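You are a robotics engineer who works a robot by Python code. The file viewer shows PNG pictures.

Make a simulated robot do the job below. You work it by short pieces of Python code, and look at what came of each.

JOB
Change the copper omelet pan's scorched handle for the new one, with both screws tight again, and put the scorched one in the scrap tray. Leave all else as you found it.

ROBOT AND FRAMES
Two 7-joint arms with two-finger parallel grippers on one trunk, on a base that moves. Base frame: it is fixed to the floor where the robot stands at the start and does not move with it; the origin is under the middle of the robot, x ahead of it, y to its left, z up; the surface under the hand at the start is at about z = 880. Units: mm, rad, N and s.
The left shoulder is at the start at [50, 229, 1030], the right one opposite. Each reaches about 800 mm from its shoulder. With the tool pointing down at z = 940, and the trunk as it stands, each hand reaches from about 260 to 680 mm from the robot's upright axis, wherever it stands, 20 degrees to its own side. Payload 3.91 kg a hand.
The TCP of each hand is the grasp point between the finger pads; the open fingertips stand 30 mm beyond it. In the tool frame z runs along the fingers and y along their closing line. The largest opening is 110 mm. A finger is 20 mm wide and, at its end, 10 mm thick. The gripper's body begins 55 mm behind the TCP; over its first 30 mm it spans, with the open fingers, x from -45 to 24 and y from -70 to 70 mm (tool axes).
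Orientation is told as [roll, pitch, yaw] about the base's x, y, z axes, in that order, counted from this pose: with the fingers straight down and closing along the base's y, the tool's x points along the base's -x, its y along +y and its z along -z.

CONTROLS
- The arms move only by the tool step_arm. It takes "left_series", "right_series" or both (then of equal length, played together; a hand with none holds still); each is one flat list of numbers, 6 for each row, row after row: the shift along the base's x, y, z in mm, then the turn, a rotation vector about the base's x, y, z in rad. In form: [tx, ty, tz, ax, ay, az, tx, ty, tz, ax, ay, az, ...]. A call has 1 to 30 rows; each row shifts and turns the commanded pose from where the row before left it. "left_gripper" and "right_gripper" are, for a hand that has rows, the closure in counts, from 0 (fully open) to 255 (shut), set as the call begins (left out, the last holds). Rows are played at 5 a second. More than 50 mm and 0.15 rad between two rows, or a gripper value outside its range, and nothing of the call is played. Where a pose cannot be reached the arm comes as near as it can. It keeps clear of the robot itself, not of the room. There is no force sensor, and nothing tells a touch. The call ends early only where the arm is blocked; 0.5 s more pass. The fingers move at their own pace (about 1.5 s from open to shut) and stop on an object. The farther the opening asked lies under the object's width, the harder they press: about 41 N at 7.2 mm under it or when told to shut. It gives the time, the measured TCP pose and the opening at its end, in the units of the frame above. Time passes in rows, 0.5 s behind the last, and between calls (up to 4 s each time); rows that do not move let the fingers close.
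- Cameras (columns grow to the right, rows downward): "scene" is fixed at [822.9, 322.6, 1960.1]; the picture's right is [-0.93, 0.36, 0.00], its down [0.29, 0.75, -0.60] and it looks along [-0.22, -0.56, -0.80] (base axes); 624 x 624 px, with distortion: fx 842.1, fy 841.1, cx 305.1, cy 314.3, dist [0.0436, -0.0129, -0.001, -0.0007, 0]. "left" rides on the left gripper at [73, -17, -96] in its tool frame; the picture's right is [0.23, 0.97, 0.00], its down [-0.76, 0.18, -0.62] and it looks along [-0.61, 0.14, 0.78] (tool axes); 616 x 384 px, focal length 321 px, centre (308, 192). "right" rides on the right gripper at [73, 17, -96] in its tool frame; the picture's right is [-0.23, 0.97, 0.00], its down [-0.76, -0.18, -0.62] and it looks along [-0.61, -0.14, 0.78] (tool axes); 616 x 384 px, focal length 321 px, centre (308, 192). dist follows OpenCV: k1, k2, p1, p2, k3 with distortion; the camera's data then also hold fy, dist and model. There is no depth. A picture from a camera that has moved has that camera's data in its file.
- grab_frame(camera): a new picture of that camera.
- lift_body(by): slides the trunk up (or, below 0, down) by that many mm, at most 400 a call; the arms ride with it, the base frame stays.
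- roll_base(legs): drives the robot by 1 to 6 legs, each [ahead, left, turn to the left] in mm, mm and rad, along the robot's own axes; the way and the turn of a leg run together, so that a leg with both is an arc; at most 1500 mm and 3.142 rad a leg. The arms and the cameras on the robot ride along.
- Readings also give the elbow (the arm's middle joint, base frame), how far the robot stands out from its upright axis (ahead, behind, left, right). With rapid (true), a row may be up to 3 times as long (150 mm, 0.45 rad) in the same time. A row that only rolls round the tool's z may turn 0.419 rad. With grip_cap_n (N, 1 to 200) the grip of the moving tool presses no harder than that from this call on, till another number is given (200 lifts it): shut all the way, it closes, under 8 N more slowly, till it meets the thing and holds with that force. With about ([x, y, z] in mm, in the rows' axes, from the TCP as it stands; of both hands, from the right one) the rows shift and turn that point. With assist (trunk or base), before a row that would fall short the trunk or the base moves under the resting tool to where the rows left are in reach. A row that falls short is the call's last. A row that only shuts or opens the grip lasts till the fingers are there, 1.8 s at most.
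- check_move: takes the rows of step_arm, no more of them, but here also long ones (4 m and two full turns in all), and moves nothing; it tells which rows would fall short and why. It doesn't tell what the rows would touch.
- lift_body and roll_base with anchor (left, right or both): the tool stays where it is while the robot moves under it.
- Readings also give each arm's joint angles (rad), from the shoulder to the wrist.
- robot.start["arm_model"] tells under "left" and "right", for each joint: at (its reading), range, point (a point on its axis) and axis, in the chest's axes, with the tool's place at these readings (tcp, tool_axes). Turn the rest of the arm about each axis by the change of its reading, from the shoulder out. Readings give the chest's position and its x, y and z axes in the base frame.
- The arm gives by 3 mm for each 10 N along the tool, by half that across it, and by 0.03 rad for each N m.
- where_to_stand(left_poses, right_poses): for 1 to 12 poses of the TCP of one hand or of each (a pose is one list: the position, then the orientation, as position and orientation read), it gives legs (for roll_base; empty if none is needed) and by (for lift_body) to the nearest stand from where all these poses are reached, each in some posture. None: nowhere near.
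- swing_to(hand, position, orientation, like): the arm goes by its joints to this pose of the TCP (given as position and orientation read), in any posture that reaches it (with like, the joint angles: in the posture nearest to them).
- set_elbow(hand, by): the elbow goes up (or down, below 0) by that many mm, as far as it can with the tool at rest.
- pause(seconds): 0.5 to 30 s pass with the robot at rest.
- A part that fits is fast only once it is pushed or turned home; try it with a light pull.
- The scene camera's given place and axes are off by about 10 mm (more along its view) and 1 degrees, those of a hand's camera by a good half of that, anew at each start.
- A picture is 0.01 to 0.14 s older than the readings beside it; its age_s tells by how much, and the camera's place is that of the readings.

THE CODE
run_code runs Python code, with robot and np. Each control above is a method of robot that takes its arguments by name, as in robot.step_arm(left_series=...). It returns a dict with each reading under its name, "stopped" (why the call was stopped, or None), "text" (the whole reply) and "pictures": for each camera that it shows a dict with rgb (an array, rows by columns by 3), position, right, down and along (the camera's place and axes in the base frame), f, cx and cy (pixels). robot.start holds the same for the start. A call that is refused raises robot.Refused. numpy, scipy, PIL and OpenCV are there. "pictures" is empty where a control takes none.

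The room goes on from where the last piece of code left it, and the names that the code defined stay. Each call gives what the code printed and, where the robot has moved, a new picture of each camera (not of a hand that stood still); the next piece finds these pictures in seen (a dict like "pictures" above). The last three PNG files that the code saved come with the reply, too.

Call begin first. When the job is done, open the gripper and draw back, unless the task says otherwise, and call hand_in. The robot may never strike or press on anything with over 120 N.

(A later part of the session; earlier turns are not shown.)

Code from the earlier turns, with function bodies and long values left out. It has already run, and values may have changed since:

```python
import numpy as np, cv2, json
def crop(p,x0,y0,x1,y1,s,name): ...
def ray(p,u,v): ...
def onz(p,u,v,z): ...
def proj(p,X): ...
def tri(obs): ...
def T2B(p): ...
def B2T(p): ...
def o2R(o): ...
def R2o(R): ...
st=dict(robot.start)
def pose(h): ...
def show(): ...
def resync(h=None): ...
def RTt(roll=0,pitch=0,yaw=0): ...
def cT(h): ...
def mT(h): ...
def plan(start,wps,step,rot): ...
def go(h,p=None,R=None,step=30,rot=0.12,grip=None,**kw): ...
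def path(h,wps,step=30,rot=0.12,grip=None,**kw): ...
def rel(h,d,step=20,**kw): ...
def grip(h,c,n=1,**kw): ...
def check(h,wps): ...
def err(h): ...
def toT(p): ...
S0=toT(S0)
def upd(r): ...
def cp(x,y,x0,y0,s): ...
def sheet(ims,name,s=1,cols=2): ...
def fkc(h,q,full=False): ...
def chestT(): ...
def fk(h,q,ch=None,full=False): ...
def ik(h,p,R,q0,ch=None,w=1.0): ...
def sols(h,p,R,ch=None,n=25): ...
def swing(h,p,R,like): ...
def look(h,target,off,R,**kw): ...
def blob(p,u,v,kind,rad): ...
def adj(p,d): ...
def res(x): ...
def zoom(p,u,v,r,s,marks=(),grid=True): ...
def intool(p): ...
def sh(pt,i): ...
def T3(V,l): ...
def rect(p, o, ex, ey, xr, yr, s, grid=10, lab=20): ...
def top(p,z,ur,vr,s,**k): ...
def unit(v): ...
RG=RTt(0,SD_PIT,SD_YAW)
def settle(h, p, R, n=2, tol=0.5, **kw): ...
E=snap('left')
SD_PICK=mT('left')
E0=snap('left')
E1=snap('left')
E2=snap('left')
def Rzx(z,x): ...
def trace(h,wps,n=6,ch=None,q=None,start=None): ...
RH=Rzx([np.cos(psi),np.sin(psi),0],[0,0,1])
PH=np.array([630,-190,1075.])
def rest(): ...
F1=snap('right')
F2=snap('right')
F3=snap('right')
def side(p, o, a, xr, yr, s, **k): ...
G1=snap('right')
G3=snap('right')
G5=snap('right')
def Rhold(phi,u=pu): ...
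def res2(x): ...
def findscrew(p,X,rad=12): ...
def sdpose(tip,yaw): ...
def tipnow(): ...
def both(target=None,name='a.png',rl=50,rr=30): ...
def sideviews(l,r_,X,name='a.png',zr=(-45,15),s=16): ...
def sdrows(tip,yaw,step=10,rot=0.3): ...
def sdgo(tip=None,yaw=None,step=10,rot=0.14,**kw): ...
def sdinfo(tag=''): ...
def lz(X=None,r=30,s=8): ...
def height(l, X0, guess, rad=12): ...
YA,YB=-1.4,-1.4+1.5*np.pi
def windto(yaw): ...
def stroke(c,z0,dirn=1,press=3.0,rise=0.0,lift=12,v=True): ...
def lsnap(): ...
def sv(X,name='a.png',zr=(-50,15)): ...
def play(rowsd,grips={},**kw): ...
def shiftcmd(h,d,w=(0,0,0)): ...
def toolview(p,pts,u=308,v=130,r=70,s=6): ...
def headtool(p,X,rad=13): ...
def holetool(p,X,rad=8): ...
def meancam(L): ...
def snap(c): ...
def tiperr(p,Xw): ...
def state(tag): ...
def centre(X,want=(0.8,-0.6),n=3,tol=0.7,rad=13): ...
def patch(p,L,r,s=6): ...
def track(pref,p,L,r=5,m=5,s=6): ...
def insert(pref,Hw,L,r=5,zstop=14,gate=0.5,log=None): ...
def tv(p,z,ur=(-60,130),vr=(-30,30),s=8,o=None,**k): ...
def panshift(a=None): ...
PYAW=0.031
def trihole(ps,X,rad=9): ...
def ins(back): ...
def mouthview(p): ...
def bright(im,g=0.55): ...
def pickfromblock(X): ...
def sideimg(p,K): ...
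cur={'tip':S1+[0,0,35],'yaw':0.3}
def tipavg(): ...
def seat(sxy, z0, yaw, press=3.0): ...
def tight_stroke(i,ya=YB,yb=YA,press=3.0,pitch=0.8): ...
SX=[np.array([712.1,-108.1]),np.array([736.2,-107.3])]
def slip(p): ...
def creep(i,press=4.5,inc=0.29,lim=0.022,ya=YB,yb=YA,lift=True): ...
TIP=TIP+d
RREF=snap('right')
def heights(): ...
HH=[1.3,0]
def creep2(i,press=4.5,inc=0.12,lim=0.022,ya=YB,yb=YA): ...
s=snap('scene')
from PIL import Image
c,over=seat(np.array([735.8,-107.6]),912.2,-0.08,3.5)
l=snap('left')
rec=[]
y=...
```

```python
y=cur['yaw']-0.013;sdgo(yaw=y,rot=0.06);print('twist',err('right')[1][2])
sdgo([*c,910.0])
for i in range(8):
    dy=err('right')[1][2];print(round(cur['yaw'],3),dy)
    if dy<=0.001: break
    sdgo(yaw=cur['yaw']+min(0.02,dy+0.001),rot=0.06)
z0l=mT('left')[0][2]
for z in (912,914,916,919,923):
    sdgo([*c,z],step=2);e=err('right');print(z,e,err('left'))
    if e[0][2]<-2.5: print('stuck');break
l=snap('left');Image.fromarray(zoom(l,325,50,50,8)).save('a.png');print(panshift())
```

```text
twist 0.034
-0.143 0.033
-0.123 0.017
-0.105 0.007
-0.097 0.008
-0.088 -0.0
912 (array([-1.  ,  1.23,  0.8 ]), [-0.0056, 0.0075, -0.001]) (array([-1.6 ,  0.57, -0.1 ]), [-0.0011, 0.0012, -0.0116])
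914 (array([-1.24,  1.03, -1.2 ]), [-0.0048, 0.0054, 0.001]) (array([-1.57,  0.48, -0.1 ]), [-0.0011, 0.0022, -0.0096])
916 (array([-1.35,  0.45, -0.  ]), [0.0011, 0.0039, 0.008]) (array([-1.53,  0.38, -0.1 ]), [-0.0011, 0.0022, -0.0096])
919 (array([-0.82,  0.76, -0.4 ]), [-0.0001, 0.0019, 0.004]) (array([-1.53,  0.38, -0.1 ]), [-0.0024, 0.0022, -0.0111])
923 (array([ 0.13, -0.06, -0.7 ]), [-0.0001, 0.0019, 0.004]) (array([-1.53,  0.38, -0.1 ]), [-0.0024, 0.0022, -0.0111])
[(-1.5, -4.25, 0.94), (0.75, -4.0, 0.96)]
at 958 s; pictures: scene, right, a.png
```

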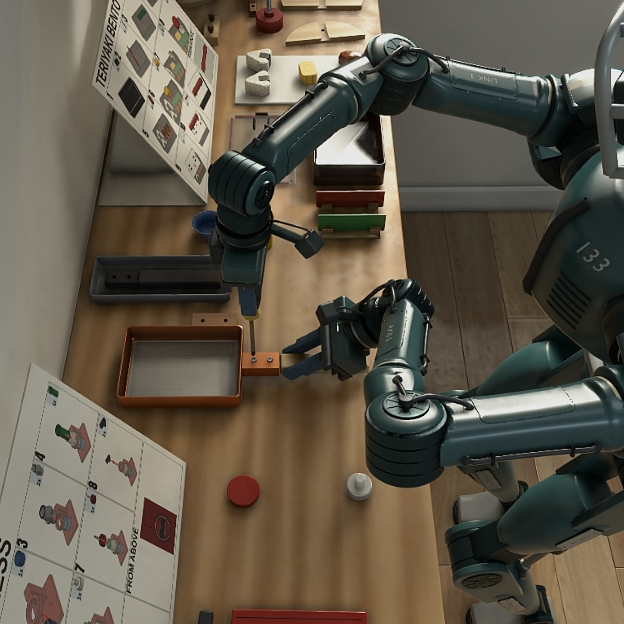

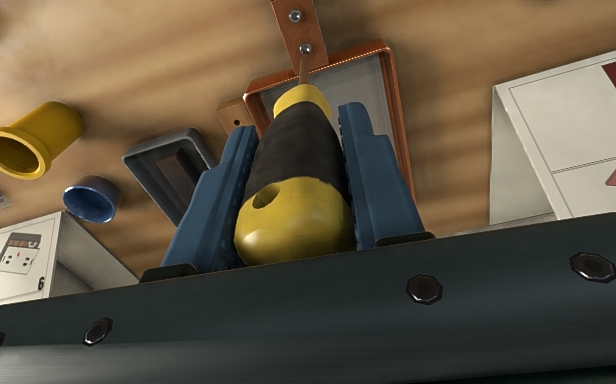

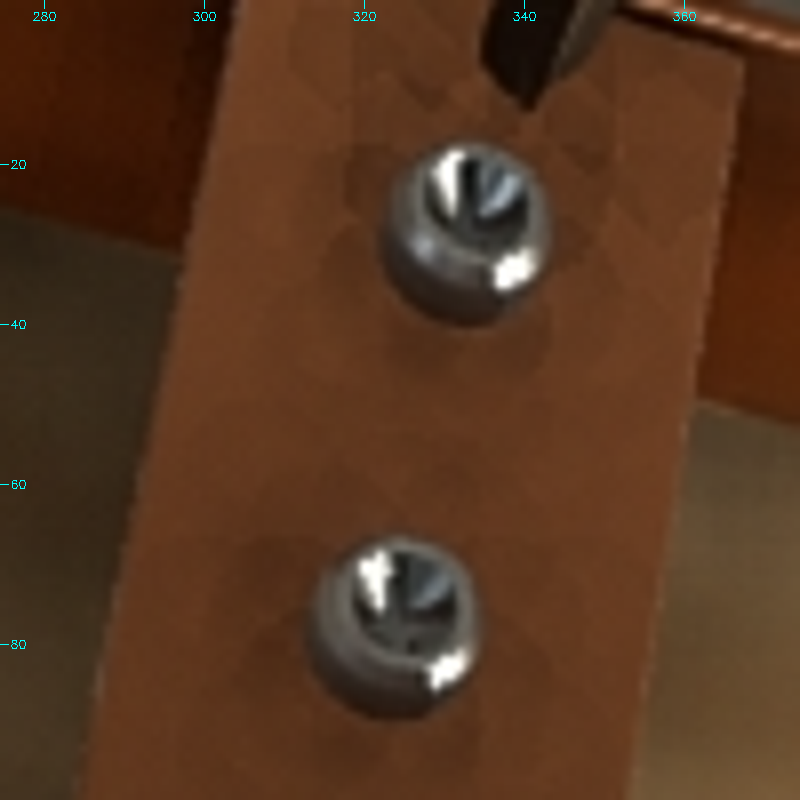

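```python
sdgo([735,-108,1000],step=20);sdgo([650,-300,1020],step=30)
grip('left',140,n=3);rest()
rel('left',[0,0,25],step=10);rel('left',[-10,0,55],step=20)
show();print(panshift())
print(trace('left',[([700,-70,1040],RTt(0,0,-np.pi+0.03)),([722,-85,1040],RTt(0,-0.3,-np.pi/2+PYAW)),([722,-85,950],RTt(0,-0.62,-np.pi/2+PYAW))]))
```

```text
left T [ 655.63 -109.48  998.  ] rpyT [0.006, 0.87, -3.109] open 49.1 q [1.759, 0.255, -1.871, 2.068, 0.777, -1.545, -1.187] elbT [ 550.6   170.68 1211.  ]
right T [ 646.38 -300.14 1189.3 ] rpyT [-0.0, 0.002, -0.084] open 33.4 q [2.114, 0.675, -1.625, 1.592, 2.011, -1.843, 1.051] elbT [ 468.85 -526.11 1288.9 ]
t 965.2 baseT [ 199.36 -115.53] 0.0 chest [143.8, -181.4, 1158.5] out [494.0, 295.0, 352.0, 471.0]
[(-1.5, -4.0, 0.94), (0.75, -3.75, 0.96)]
[ 1.72  0.31 -1.56  1.4   1.7  -1.65 -2.02] 0.0 elbow [ 545.6   186.71 1203.9 ]
[ 1.69  0.39 -1.55  1.38  1.82 -1.4  -0.56] 0.0 elbow [ 540.02  210.15 1193.46]
[ 1.41  0.53 -1.49  1.46  1.83 -1.06 -0.73] 0.0 elbow [ 520.96  251.76 1114.45]
[ 1.41  0.53 -1.49  1.46  1.83 -1.06 -0.73]
at 965 s; pictures: scene, right, left
```

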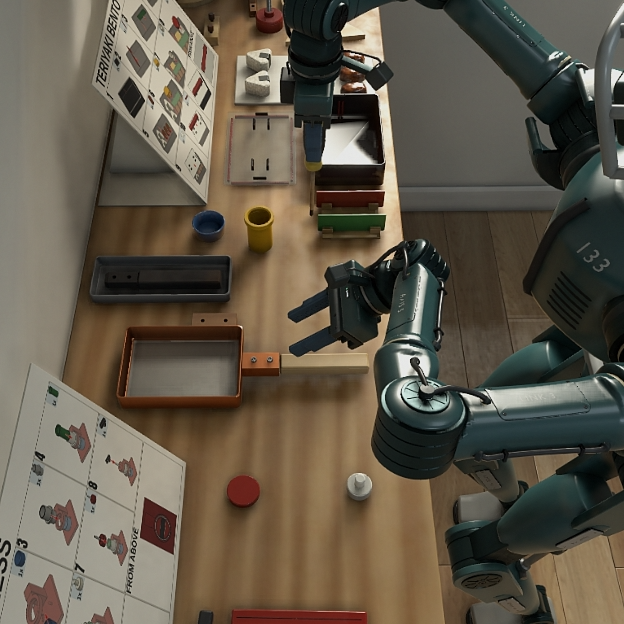

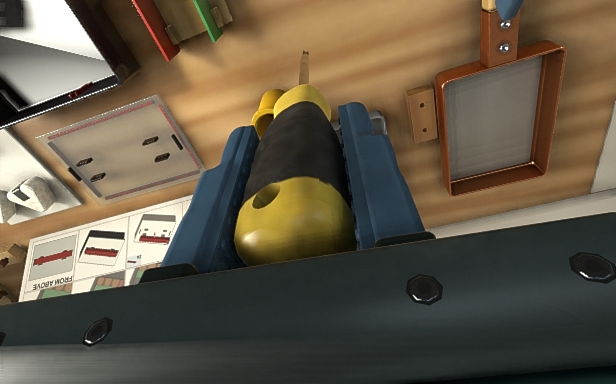

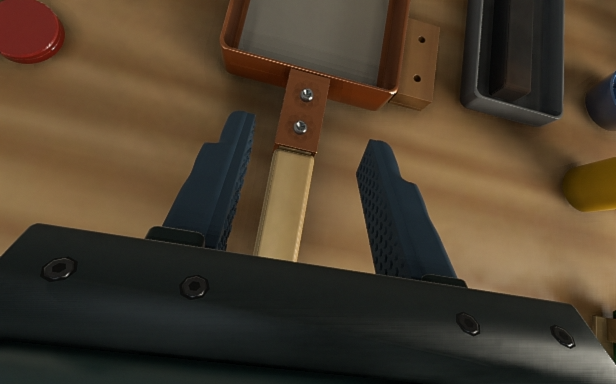

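```python
path('left',[([690,-70,1040],RTt(0,0.3,-2.6)),([722,-75,1030],RTt(0,-0.3,-np.pi/2+PYAW))],grip=60)
path('left',[([722,-85,990],RTt(0,-0.62,-np.pi/2+PYAW)),([722,-85,956],RTt(0,-0.62,-np.pi/2+PYAW))],step=15)
p=snap('left');im=sideimg(p,[712,-108.5]);Image.fromarray(im).save('a.png');show()
```

```text
left T [721.09 -84.98 957.7 ] rpyT [-0.004, -0.619, -1.533] open 83.9 q [1.318, 0.525, -1.34, 1.466, 1.728, -1.155, -0.698] elbT [ 516.91  247.75 1095.9 ]
right T [ 646.5 -300.2 1189.3] rpyT [-0.0, 0.002, -0.084] open 33.4 q [2.112, 0.677, -1.625, 1.593, 2.009, -1.841, 1.052] elbT [ 467.21 -524.59 1291.  ]
t 970.8 baseT [ 199.36 -115.53] 0.0 chest [144.4, -181.6, 1160.5] out [581.0, 295.0, 436.0, 471.0]
at 971 s; pictures: scene, left, a.png
```

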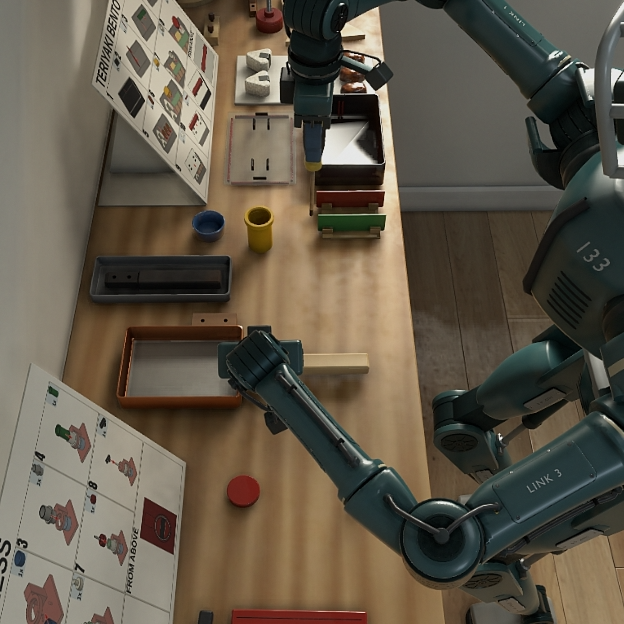

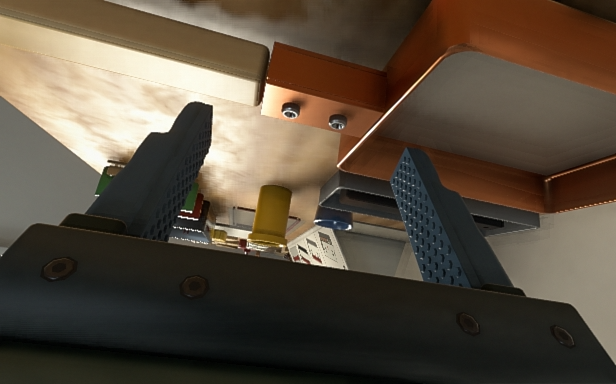

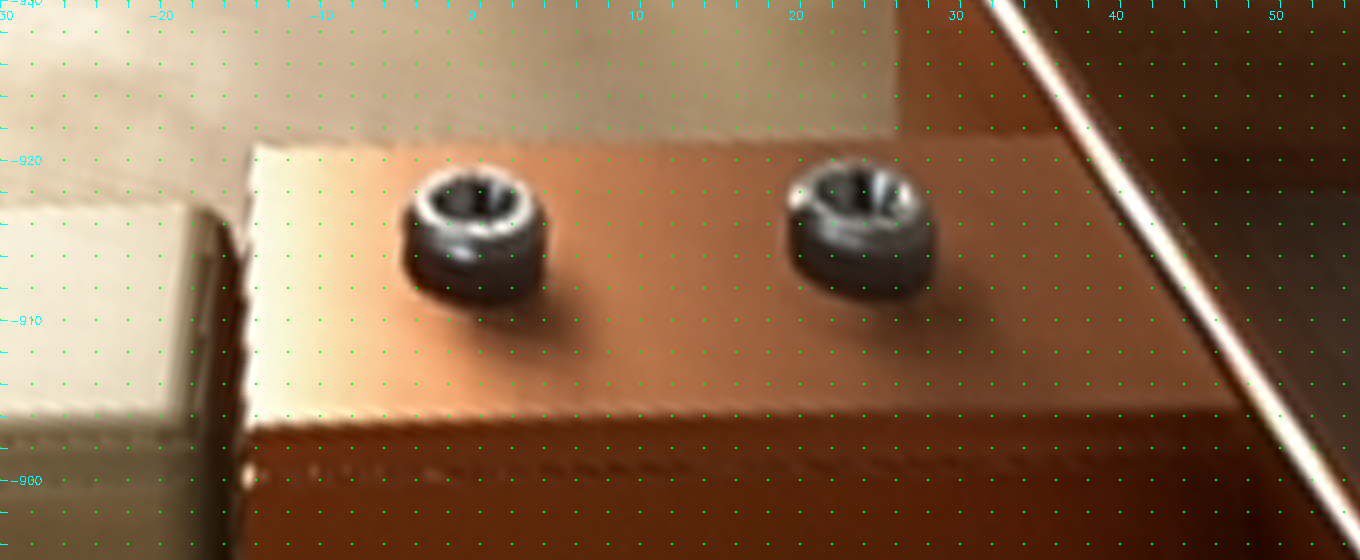

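```python
path('left',[([722,-80,1000],RTt(0,-0.62,-np.pi/2+PYAW)),([680,-60,1070],RTt(0,0,-1.2))],step=25)
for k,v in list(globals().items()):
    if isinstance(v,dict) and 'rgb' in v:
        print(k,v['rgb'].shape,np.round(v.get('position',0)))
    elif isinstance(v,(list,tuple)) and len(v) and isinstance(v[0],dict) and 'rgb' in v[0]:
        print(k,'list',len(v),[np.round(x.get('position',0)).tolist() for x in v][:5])
print(SD_PICK,PH,RH,RG)
Image.fromarray(zoom(S0,330,280,90,6)).save('a.png')
```

```text
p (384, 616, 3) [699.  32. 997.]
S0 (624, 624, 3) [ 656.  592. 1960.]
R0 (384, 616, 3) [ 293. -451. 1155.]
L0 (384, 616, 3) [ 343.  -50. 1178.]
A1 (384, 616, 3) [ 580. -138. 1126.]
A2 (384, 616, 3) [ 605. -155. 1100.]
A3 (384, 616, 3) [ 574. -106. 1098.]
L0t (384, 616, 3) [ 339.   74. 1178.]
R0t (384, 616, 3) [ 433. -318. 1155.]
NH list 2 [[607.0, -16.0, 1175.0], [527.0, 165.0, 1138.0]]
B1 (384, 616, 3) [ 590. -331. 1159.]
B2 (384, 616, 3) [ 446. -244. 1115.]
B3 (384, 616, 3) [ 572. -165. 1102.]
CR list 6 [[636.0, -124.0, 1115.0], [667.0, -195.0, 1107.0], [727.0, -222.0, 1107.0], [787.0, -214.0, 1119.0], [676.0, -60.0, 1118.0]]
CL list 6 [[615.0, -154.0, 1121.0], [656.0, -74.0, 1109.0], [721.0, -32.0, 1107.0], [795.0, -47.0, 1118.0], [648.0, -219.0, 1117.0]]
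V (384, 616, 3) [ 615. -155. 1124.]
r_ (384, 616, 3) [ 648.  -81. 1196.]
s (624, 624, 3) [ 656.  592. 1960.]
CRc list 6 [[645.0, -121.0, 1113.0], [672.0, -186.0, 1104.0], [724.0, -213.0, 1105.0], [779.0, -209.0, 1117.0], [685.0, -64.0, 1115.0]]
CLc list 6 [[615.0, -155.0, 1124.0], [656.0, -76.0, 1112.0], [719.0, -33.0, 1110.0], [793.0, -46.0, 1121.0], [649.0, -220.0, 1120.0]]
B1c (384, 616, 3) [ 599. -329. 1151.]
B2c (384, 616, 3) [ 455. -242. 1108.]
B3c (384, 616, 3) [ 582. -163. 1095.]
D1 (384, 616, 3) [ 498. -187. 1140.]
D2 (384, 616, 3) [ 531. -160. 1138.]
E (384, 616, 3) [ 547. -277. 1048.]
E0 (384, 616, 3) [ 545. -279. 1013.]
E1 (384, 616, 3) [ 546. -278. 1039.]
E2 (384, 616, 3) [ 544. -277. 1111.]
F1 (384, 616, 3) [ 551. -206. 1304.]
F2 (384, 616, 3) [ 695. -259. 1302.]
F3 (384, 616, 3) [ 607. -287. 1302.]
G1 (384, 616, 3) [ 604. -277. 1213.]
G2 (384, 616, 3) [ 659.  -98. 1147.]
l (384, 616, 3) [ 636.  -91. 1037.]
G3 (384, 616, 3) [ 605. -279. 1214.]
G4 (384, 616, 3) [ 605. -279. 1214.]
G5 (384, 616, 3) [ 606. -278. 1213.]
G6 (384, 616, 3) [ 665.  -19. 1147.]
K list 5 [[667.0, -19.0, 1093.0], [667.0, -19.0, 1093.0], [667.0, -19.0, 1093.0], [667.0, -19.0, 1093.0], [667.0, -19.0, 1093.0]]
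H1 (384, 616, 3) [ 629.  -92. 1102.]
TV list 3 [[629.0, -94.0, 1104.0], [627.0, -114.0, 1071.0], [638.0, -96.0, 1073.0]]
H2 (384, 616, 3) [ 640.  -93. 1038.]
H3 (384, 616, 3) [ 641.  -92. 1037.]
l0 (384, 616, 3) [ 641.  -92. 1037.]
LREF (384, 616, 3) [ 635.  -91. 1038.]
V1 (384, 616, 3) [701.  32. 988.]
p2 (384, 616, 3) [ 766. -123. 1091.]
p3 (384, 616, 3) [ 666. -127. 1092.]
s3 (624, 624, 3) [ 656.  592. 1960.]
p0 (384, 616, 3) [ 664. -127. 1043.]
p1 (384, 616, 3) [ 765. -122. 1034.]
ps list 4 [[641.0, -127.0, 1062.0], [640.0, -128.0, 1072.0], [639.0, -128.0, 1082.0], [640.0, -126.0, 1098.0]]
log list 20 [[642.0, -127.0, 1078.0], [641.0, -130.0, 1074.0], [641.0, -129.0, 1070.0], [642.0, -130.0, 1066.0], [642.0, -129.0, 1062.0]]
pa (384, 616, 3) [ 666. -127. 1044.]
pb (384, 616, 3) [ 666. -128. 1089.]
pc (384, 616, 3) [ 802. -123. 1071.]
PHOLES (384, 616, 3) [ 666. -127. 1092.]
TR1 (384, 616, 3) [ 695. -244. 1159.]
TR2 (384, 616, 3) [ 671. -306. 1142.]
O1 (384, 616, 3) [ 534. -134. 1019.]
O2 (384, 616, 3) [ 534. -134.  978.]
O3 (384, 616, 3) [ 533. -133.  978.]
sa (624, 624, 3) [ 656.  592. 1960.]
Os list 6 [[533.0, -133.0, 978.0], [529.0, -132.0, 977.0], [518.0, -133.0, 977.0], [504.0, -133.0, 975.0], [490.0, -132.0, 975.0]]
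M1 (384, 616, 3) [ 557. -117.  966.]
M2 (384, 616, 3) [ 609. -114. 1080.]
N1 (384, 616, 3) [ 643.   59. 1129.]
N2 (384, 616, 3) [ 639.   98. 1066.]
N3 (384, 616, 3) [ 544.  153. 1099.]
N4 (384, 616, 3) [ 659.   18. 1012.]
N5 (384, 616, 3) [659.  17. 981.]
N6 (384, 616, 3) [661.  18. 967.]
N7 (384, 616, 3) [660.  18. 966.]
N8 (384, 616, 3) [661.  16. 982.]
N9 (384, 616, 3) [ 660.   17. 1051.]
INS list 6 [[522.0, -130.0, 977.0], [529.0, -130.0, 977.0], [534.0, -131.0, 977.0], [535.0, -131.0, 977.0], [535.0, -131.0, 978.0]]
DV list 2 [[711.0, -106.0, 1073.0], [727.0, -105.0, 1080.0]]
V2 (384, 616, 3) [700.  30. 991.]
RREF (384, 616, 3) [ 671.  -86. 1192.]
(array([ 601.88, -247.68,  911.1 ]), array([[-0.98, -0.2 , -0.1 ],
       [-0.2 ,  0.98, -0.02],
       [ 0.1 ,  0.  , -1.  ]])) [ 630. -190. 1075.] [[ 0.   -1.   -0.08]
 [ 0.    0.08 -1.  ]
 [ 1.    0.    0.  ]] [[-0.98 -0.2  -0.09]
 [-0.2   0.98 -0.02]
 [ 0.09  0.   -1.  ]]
at 974 s; pictures: scene, left, a.png
```

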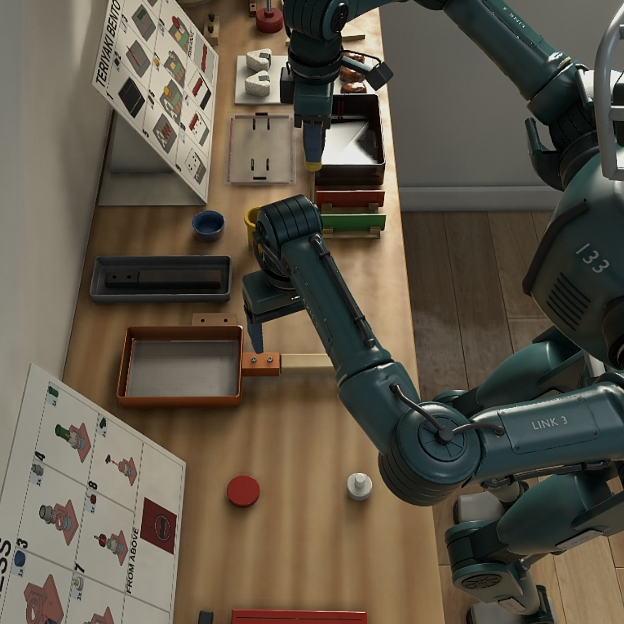

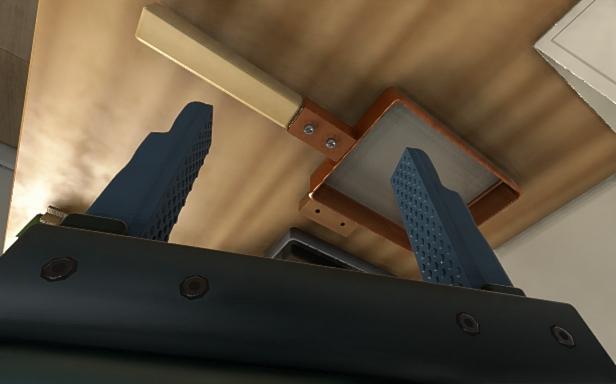

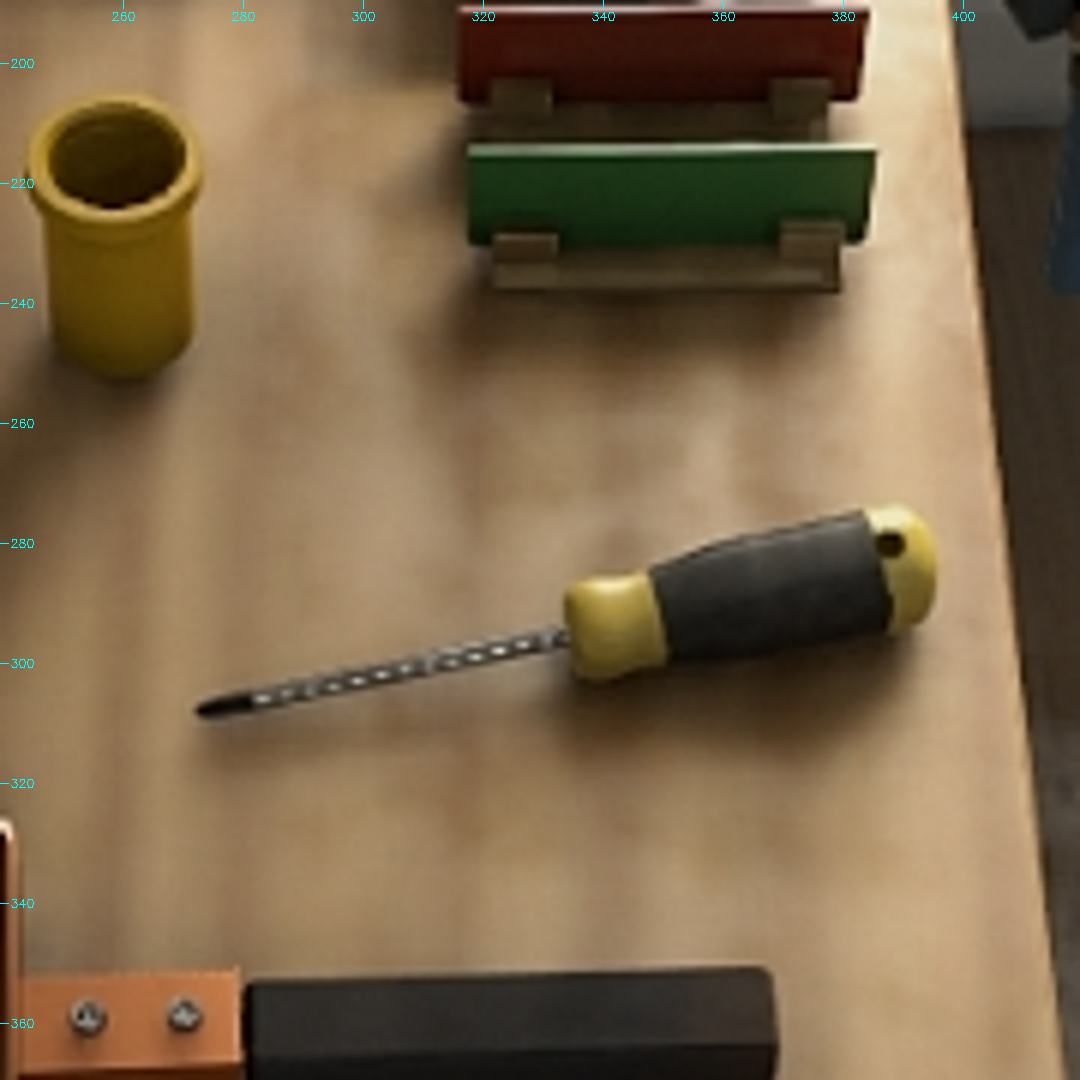

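```python
rn=snap('right')
sheet([G1,G3,G5,RREF,rn,E0],'a.png',cols=2)
sheet([E1,E2,F1,F2,F3,E],'b.png',cols=2)
```

```text
at 974 s; pictures: a.png, b.png
```

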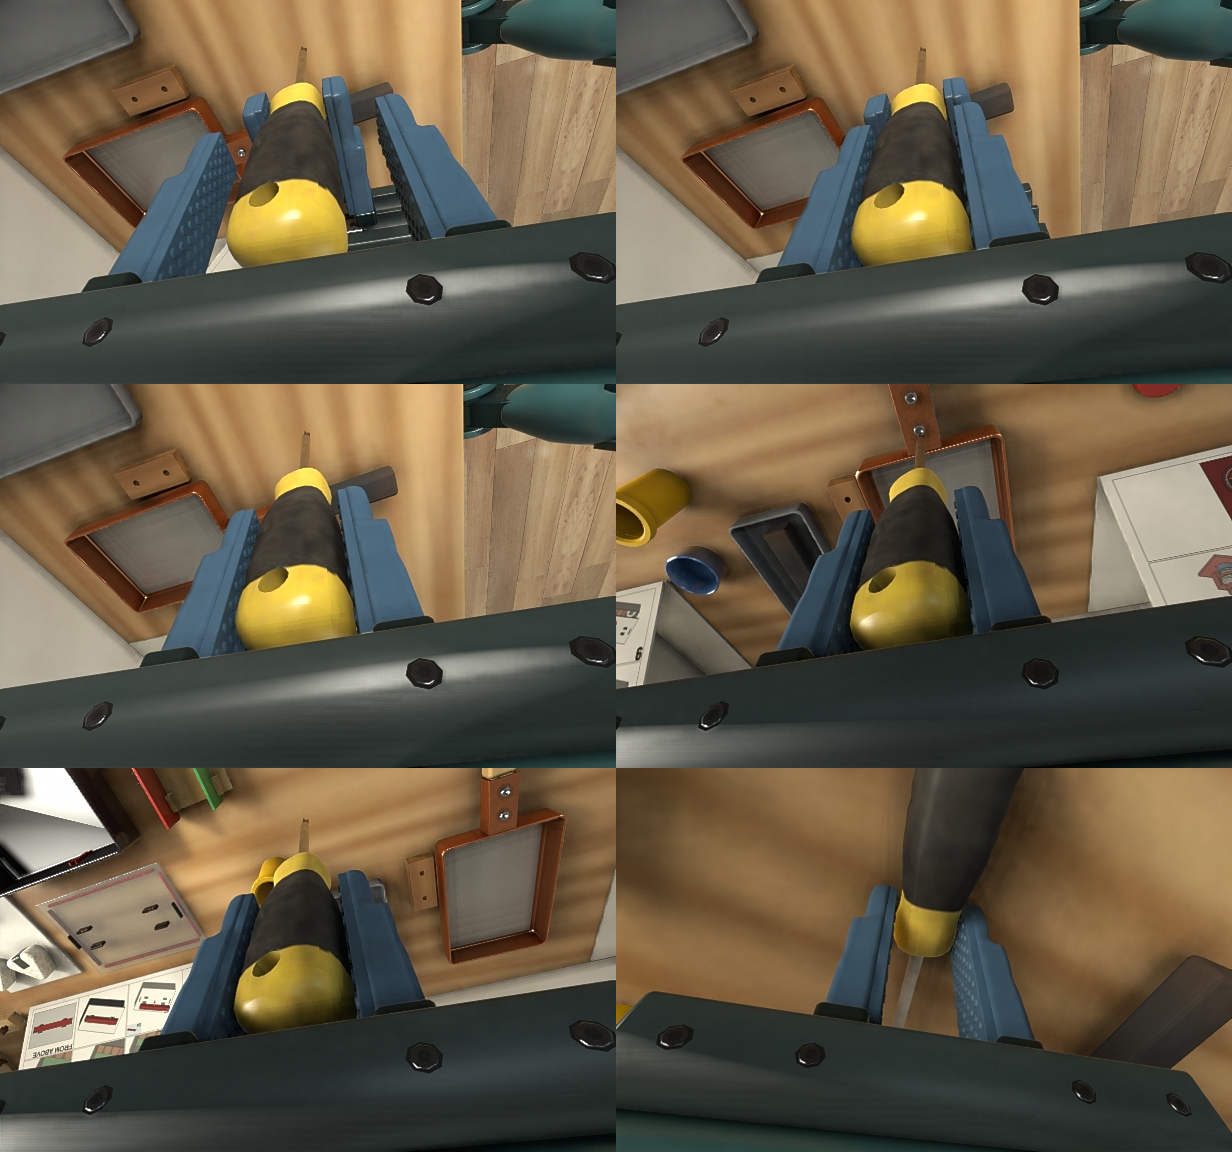

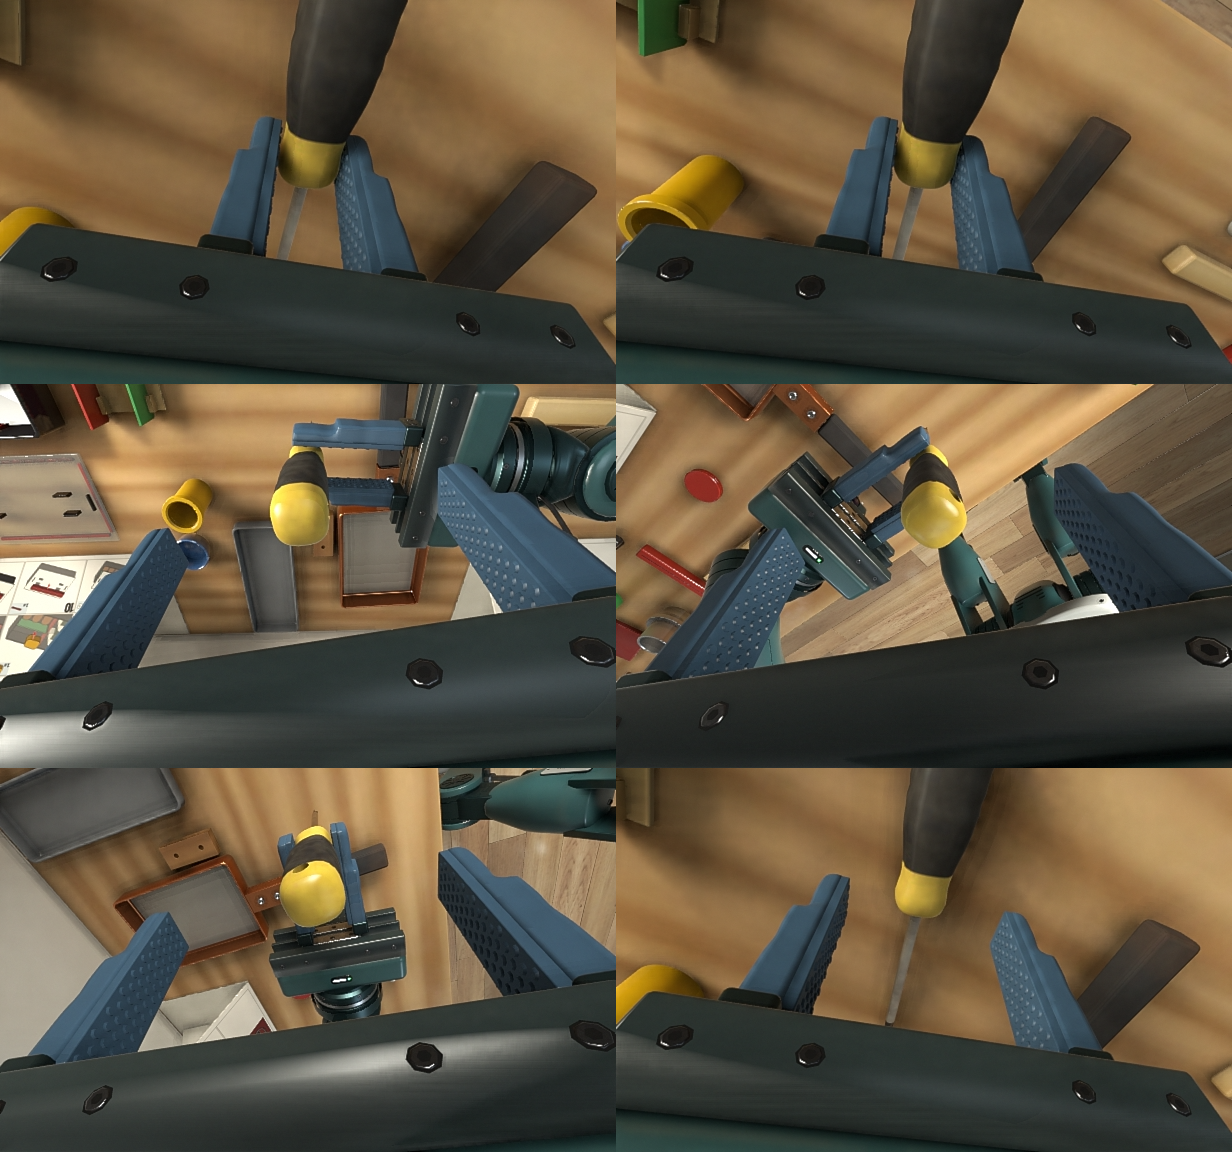

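```python
upd(robot.roll_base(legs=[[0,-28,0]]));resync();show()
PH0=PH-70*RH[:,2]
wl=[([640,-110,1080],RTt(0,0,0)),(PH0,RH),(PH,RH),([610,-200,1075],RG),([603,-247,1000],RG),([602,-247.7,913],RTt(0,0.054,0.205))]
trace('left',wl)
print(check('left',wl[:3]))
TH_=PH+20*RH[:,2]+[0,0,-116];print(TH_)
trace('right',[sdpose([650,-300,1020],1.31),sdpose(TH_+[0,0,30],1.31),sdpose(TH_,1.31)])
```

```text
left T [ 678.48  -89.31 1069.5 ] rpyT [-0.003, -0.002, -1.199] open 83.9 q [1.74, 0.358, -1.482, 1.491, 1.723, -1.728, -0.049] elbT [ 537.44  172.98 1211.8 ]
right T [ 645.6  -327.26 1188.1 ] rpyT [-0.0, 0.002, -0.084] open 33.4 q [2.115, 0.674, -1.623, 1.588, 2.012, -1.847, 1.051] elbT [ 469.31 -550.84 1287.1 ]
t 974.8 baseT [ 196.38 -145.3 ] 0.002 chest [135.1, -206.9, 1156.2] out [542.0, 295.0, 381.0, 471.0]
[ 1.82  0.34 -1.53  1.61  1.81 -1.69  1.29] 0.0 elbow [ 537.64  170.01 1230.9 ]
[ 1.06  0.8  -1.16  1.8   2.69 -0.75  1.72] 0.0 elbow [ 451.76  293.48 1050.72]
[ 1.12  0.64 -1.25  1.79  2.62 -0.59  1.78] 0.0 elbow [ 485.32  252.68 1047.27]
[ 1.91  0.09 -1.65  1.45  2.01 -1.57  1.55] 0.0 elbow [ 541.7    91.85 1259.49]
[ 1.8  -0.06 -1.74  1.38  1.92 -1.44  1.59] 0.0 elbow [ 550.21   47.14 1222.34]
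[ 1.67 -0.08 -1.86  1.4   1.78 -1.29  1.63] 0.0 elbow [ 555.26   38.95 1181.56]
every row is in reach
[ 628.42 -209.94  959.  ]
[ 2.    0.61 -1.46  1.56  1.94 -1.92 -0.27] 0.0 elbow [ 491.31 -534.52 1269.3 ]
[ 1.97  0.42 -1.48  1.6   1.95 -1.8  -0.06] 0.0 elbow [ 518.27 -482.16 1270.43]
[ 1.92  0.44 -1.5   1.66  1.91 -1.75 -0.04] 0.0 elbow [ 521.55 -487.54 1256.68]
at 975 s; pictures: scene, right, left
```

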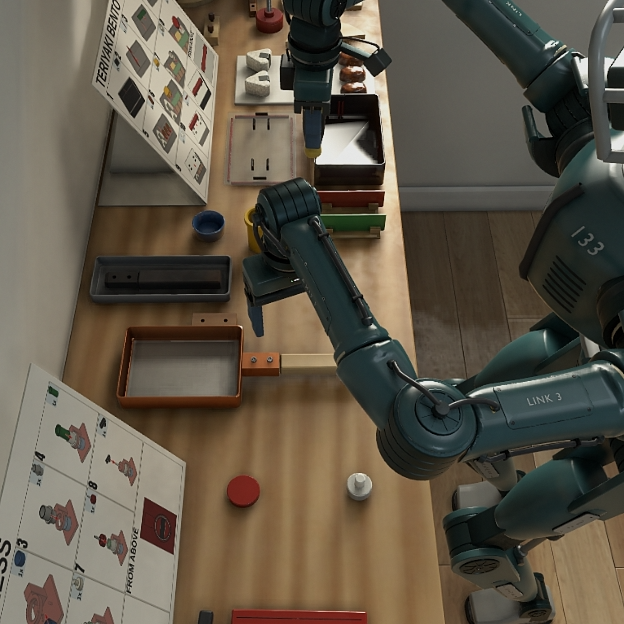

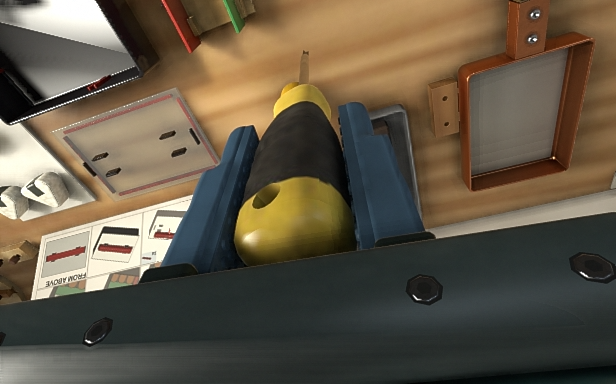

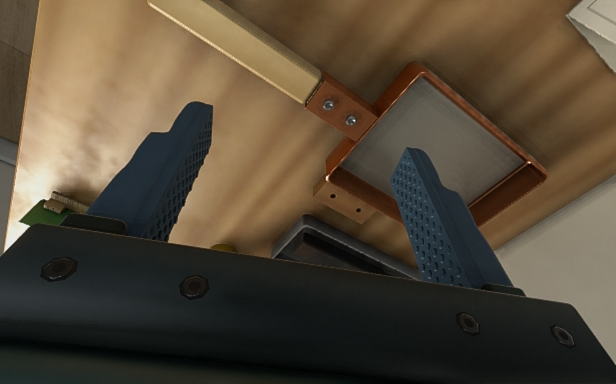

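```python
r=path('left',wl[:2],step=25,rot=0.12,grip=100);print(r['stopped'])
show()
cur['tip']=cT('right')[0]+cT('right')[1]@TIP
sdgo([640,-260,1000],1.31,step=20);sdgo(TH_+[0,0,15],step=20);sdgo(TH_,step=10)
show();print(err('left'),err('right'))
l=snap('left');t,R=l['tool']
print('tip in left tool',R.T@(tipavg()-t))
```

```text
None
left T [ 635.77 -119.44 1075.1 ] rpyT [-0.253, 1.566, 1.235] open 67.0 q [0.932, 0.752, -0.983, 1.799, 2.513, -0.81, 1.859] elbT [ 446.92  284.49 1025.4 ]
right T [ 645.53 -327.07 1188.2 ] rpyT [-0.0, 0.002, -0.084] open 33.4 q [2.117, 0.674, -1.623, 1.585, 2.012, -1.848, 1.049] elbT [ 469.31 -550.84 1287.1 ]
t 981.5 baseT [ 196.32 -145.43] 0.002 chest [135.8, -208.0, 1155.7] out [501.0, 295.0, 502.0, 470.0]
left T [ 635.23 -121.14 1076.9 ] rpyT [-0.253, 1.564, 1.239] open 67.0 q [0.93, 0.75, -0.983, 1.798, 2.513, -0.81, 1.857] elbT [ 444.03  280.84 1024.5 ]
right T [ 626.78 -214.54 1125.9 ] rpyT [0.002, -0.002, 1.314] open 33.4 q [1.953, 0.443, -1.55, 1.663, 1.937, -1.717, -0.059] elbT [ 519.86 -488.25 1266.1 ]
t 986.1 baseT [ 196.32 -145.43] 0.002 chest [133.9, -207.0, 1157.7] out [502.0, 295.0, 501.0, 401.0]
(array([-0.28, -0.96,  1.9 ]), [0.0063, -0.0019, 0.0001]) (array([-0.59, -1.83, -1.1 ]), [0.0023, 0.0017, 0.004])
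tip in left tool [-117.51    1.54   90.72]
at 986 s; pictures: scene, right, left
```

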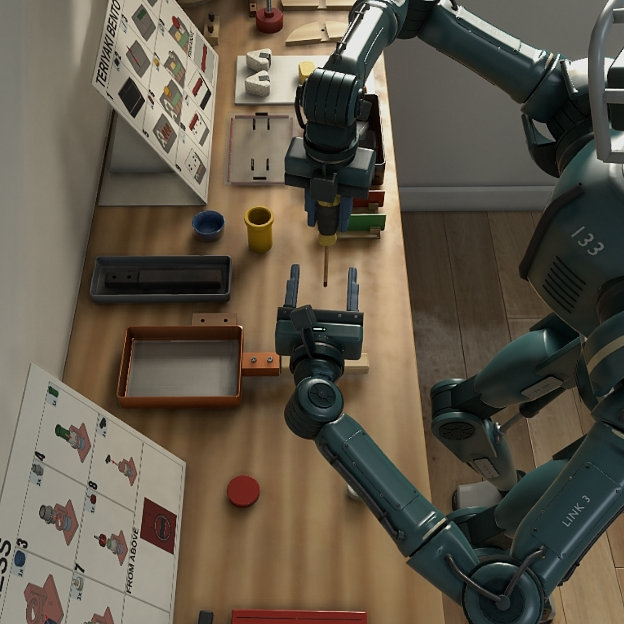

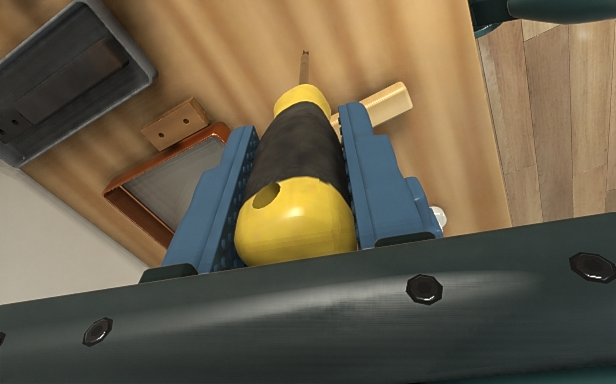

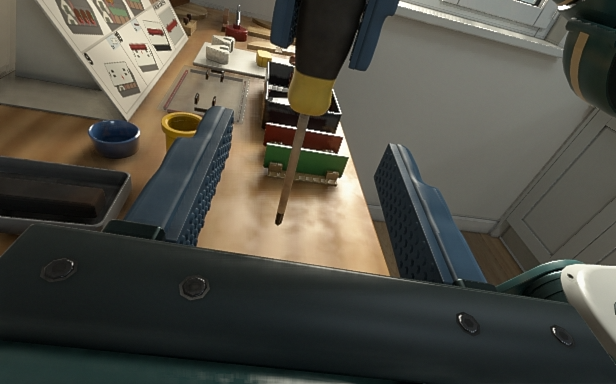

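```python
go('left',PH-30*RH[:,2],RH,step=12)
l1=snap('left');t,R=l1['tool'];print('tip in left tool',R.T@(tipavg()-t))
go('left',PH+[-1,0,0],RH,step=8)
l2=snap('left');t,R=l2['tool'];tp=R.T@(tipavg()-t);print('tip in left tool',tp)
tr,Rr=snap('right')['tool'];print('right tcp in left tool',R.T@(tr-t))
sheet([l1,l2,E2,snap('right')],'a.png',cols=2)
```

```text
tip in left tool [-117.87    3.2    50.48]
tip in left tool [-117.64   -0.03   21.75]
right tcp in left tool [50.37  0.19 23.7 ]
at 988 s; pictures: scene, left, a.png
```

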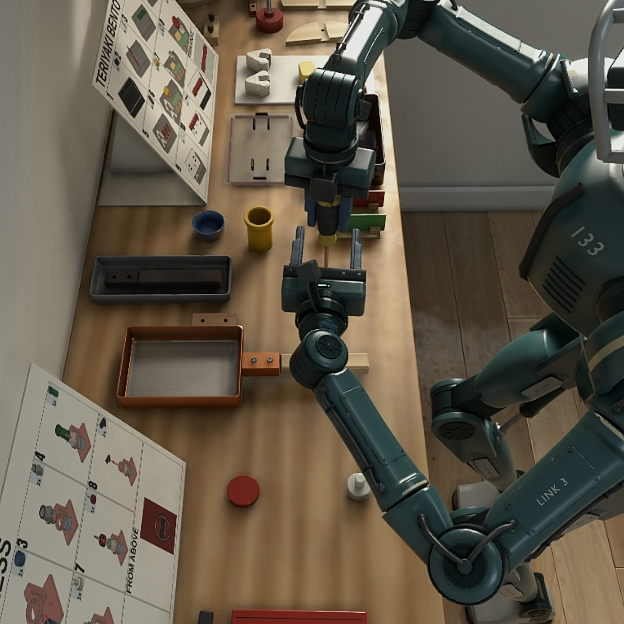

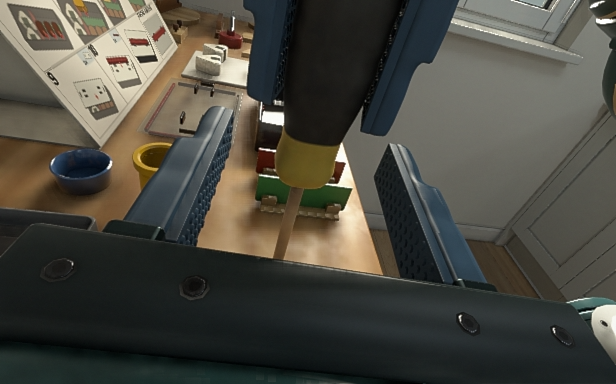

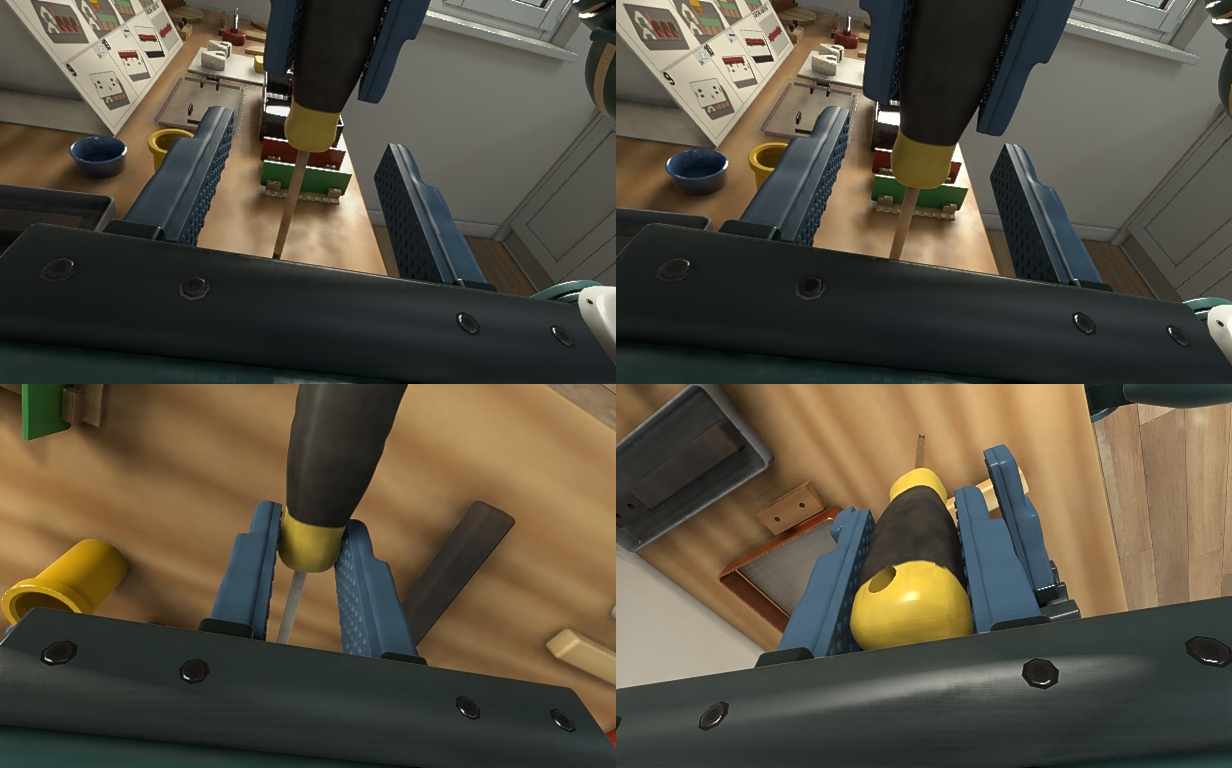

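```python
go('left',cT('left')[0]+3*RH[:,2]-1.2*RH[:,1],RH,step=3)
grip('left',255,n=1,grip_cap_n=15);rest();print(st['left_opening'],err('left'),err('right'))
l3=snap('left')
grip('left',255,n=2,grip_cap_n=200);rest();print(st['left_opening'],st['right_opening'],err('left'),err('right'))
l4=snap('left');t,R=l4['tool'];print('tip in left tool',R.T@(tipavg()-t))
sheet([l3,l4,E2,snap('right')],'a.png',cols=2)
```

```text
26.7 (array([ 0.06, -0.73,  0.7 ]), [-0.0004, -0.0004, -0.0039]) (array([ 0.6 , -1.59, -1.  ]), [0.0005, -0.0051, 0.003])
26.2 33.4 (array([-0.03, -0.76,  0.7 ]), [-0.0007, -0.0014, -0.0009]) (array([ 0.57, -1.5 , -1.  ]), [0.0005, -0.0051, 0.003])
tip in left tool [-118.44   -0.65   17.69]
at 994 s; pictures: scene, left, a.png
```

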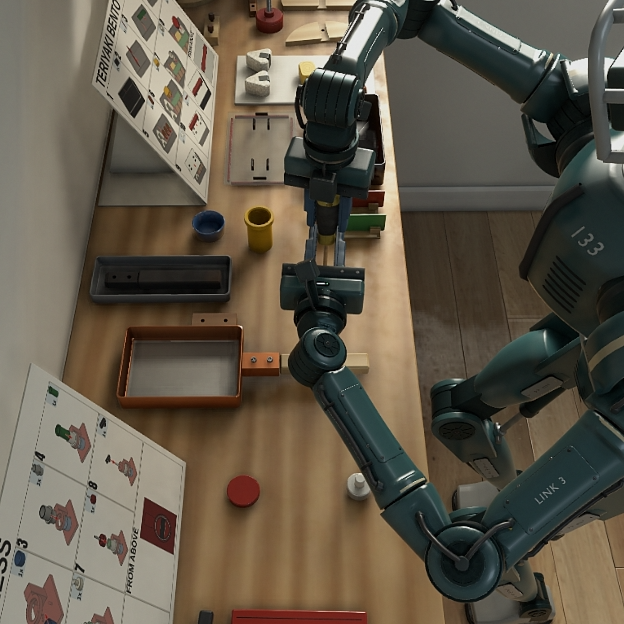

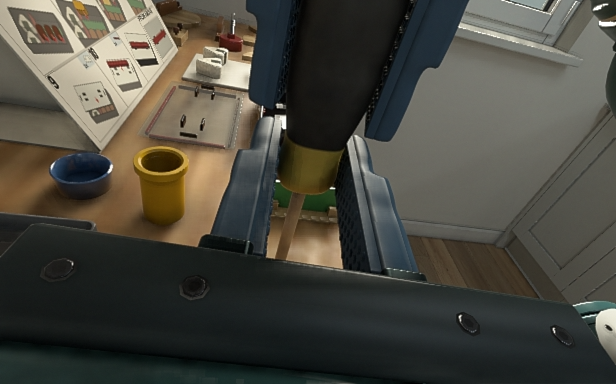

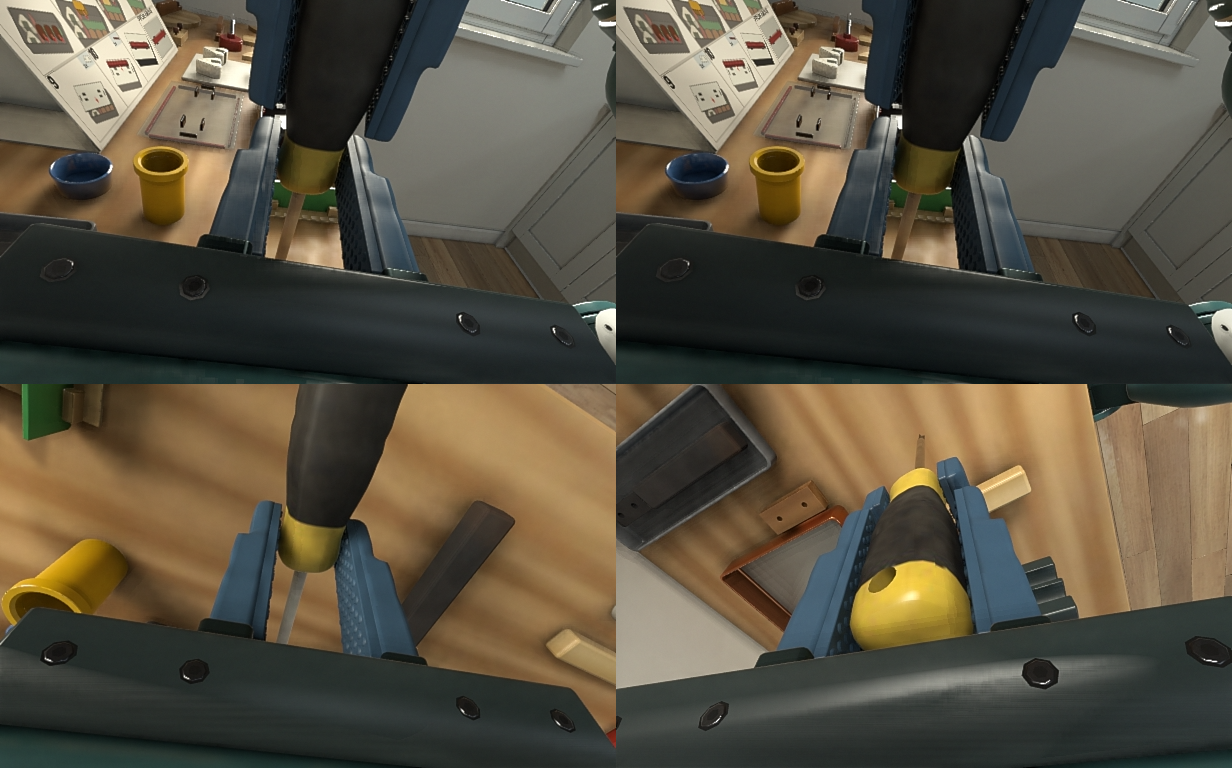

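```python
grip('right',90,n=4);rest();print(st['left_opening'],st['right_opening'])
l5=snap('left');r5=snap('right')
rel('right',[0,0,100],step=15)
l6=snap('left');r6=snap('right')
sheet([l5,r5,l6,r6],'a.png',cols=2);show()
trace('right',[([600,-400,1230],RTt(0,0,0.6)),([520,-480,1180],RTt(0,0,0))])
```

```text
26.2 71.6
left T [ 631.15 -193.01 1075.  ] rpyT [-1.64, 1.568, -0.148] open 26.2 q [0.991, 0.579, -1.079, 1.778, 2.395, -0.658, 1.941] elbT [ 478.8   236.57 1016.2 ]
right T [ 629.35 -213.15 1227.1 ] rpyT [-0.005, -0.002, 1.313] open 71.6 q [2.169, 0.363, -1.569, 1.429, 2.107, -1.847, -0.166] elbT [ 496.91 -464.53 1321.8 ]
t 998.8 baseT [ 196.32 -145.43] 0.002 chest [134.1, -207.2, 1157.8] out [498.0, 295.0, 454.0, 381.0]
[ 2.3   0.87 -1.69  1.67  2.1  -1.96  0.28] 0.0 elbow [ 411.48 -600.02 1298.25]
[ 2.46  1.27 -1.83  2.02  2.08 -1.99  0.82] 0.0 elbow [ 322.82 -665.84 1239.79]
at 999 s; pictures: scene, right, left, a.png
```

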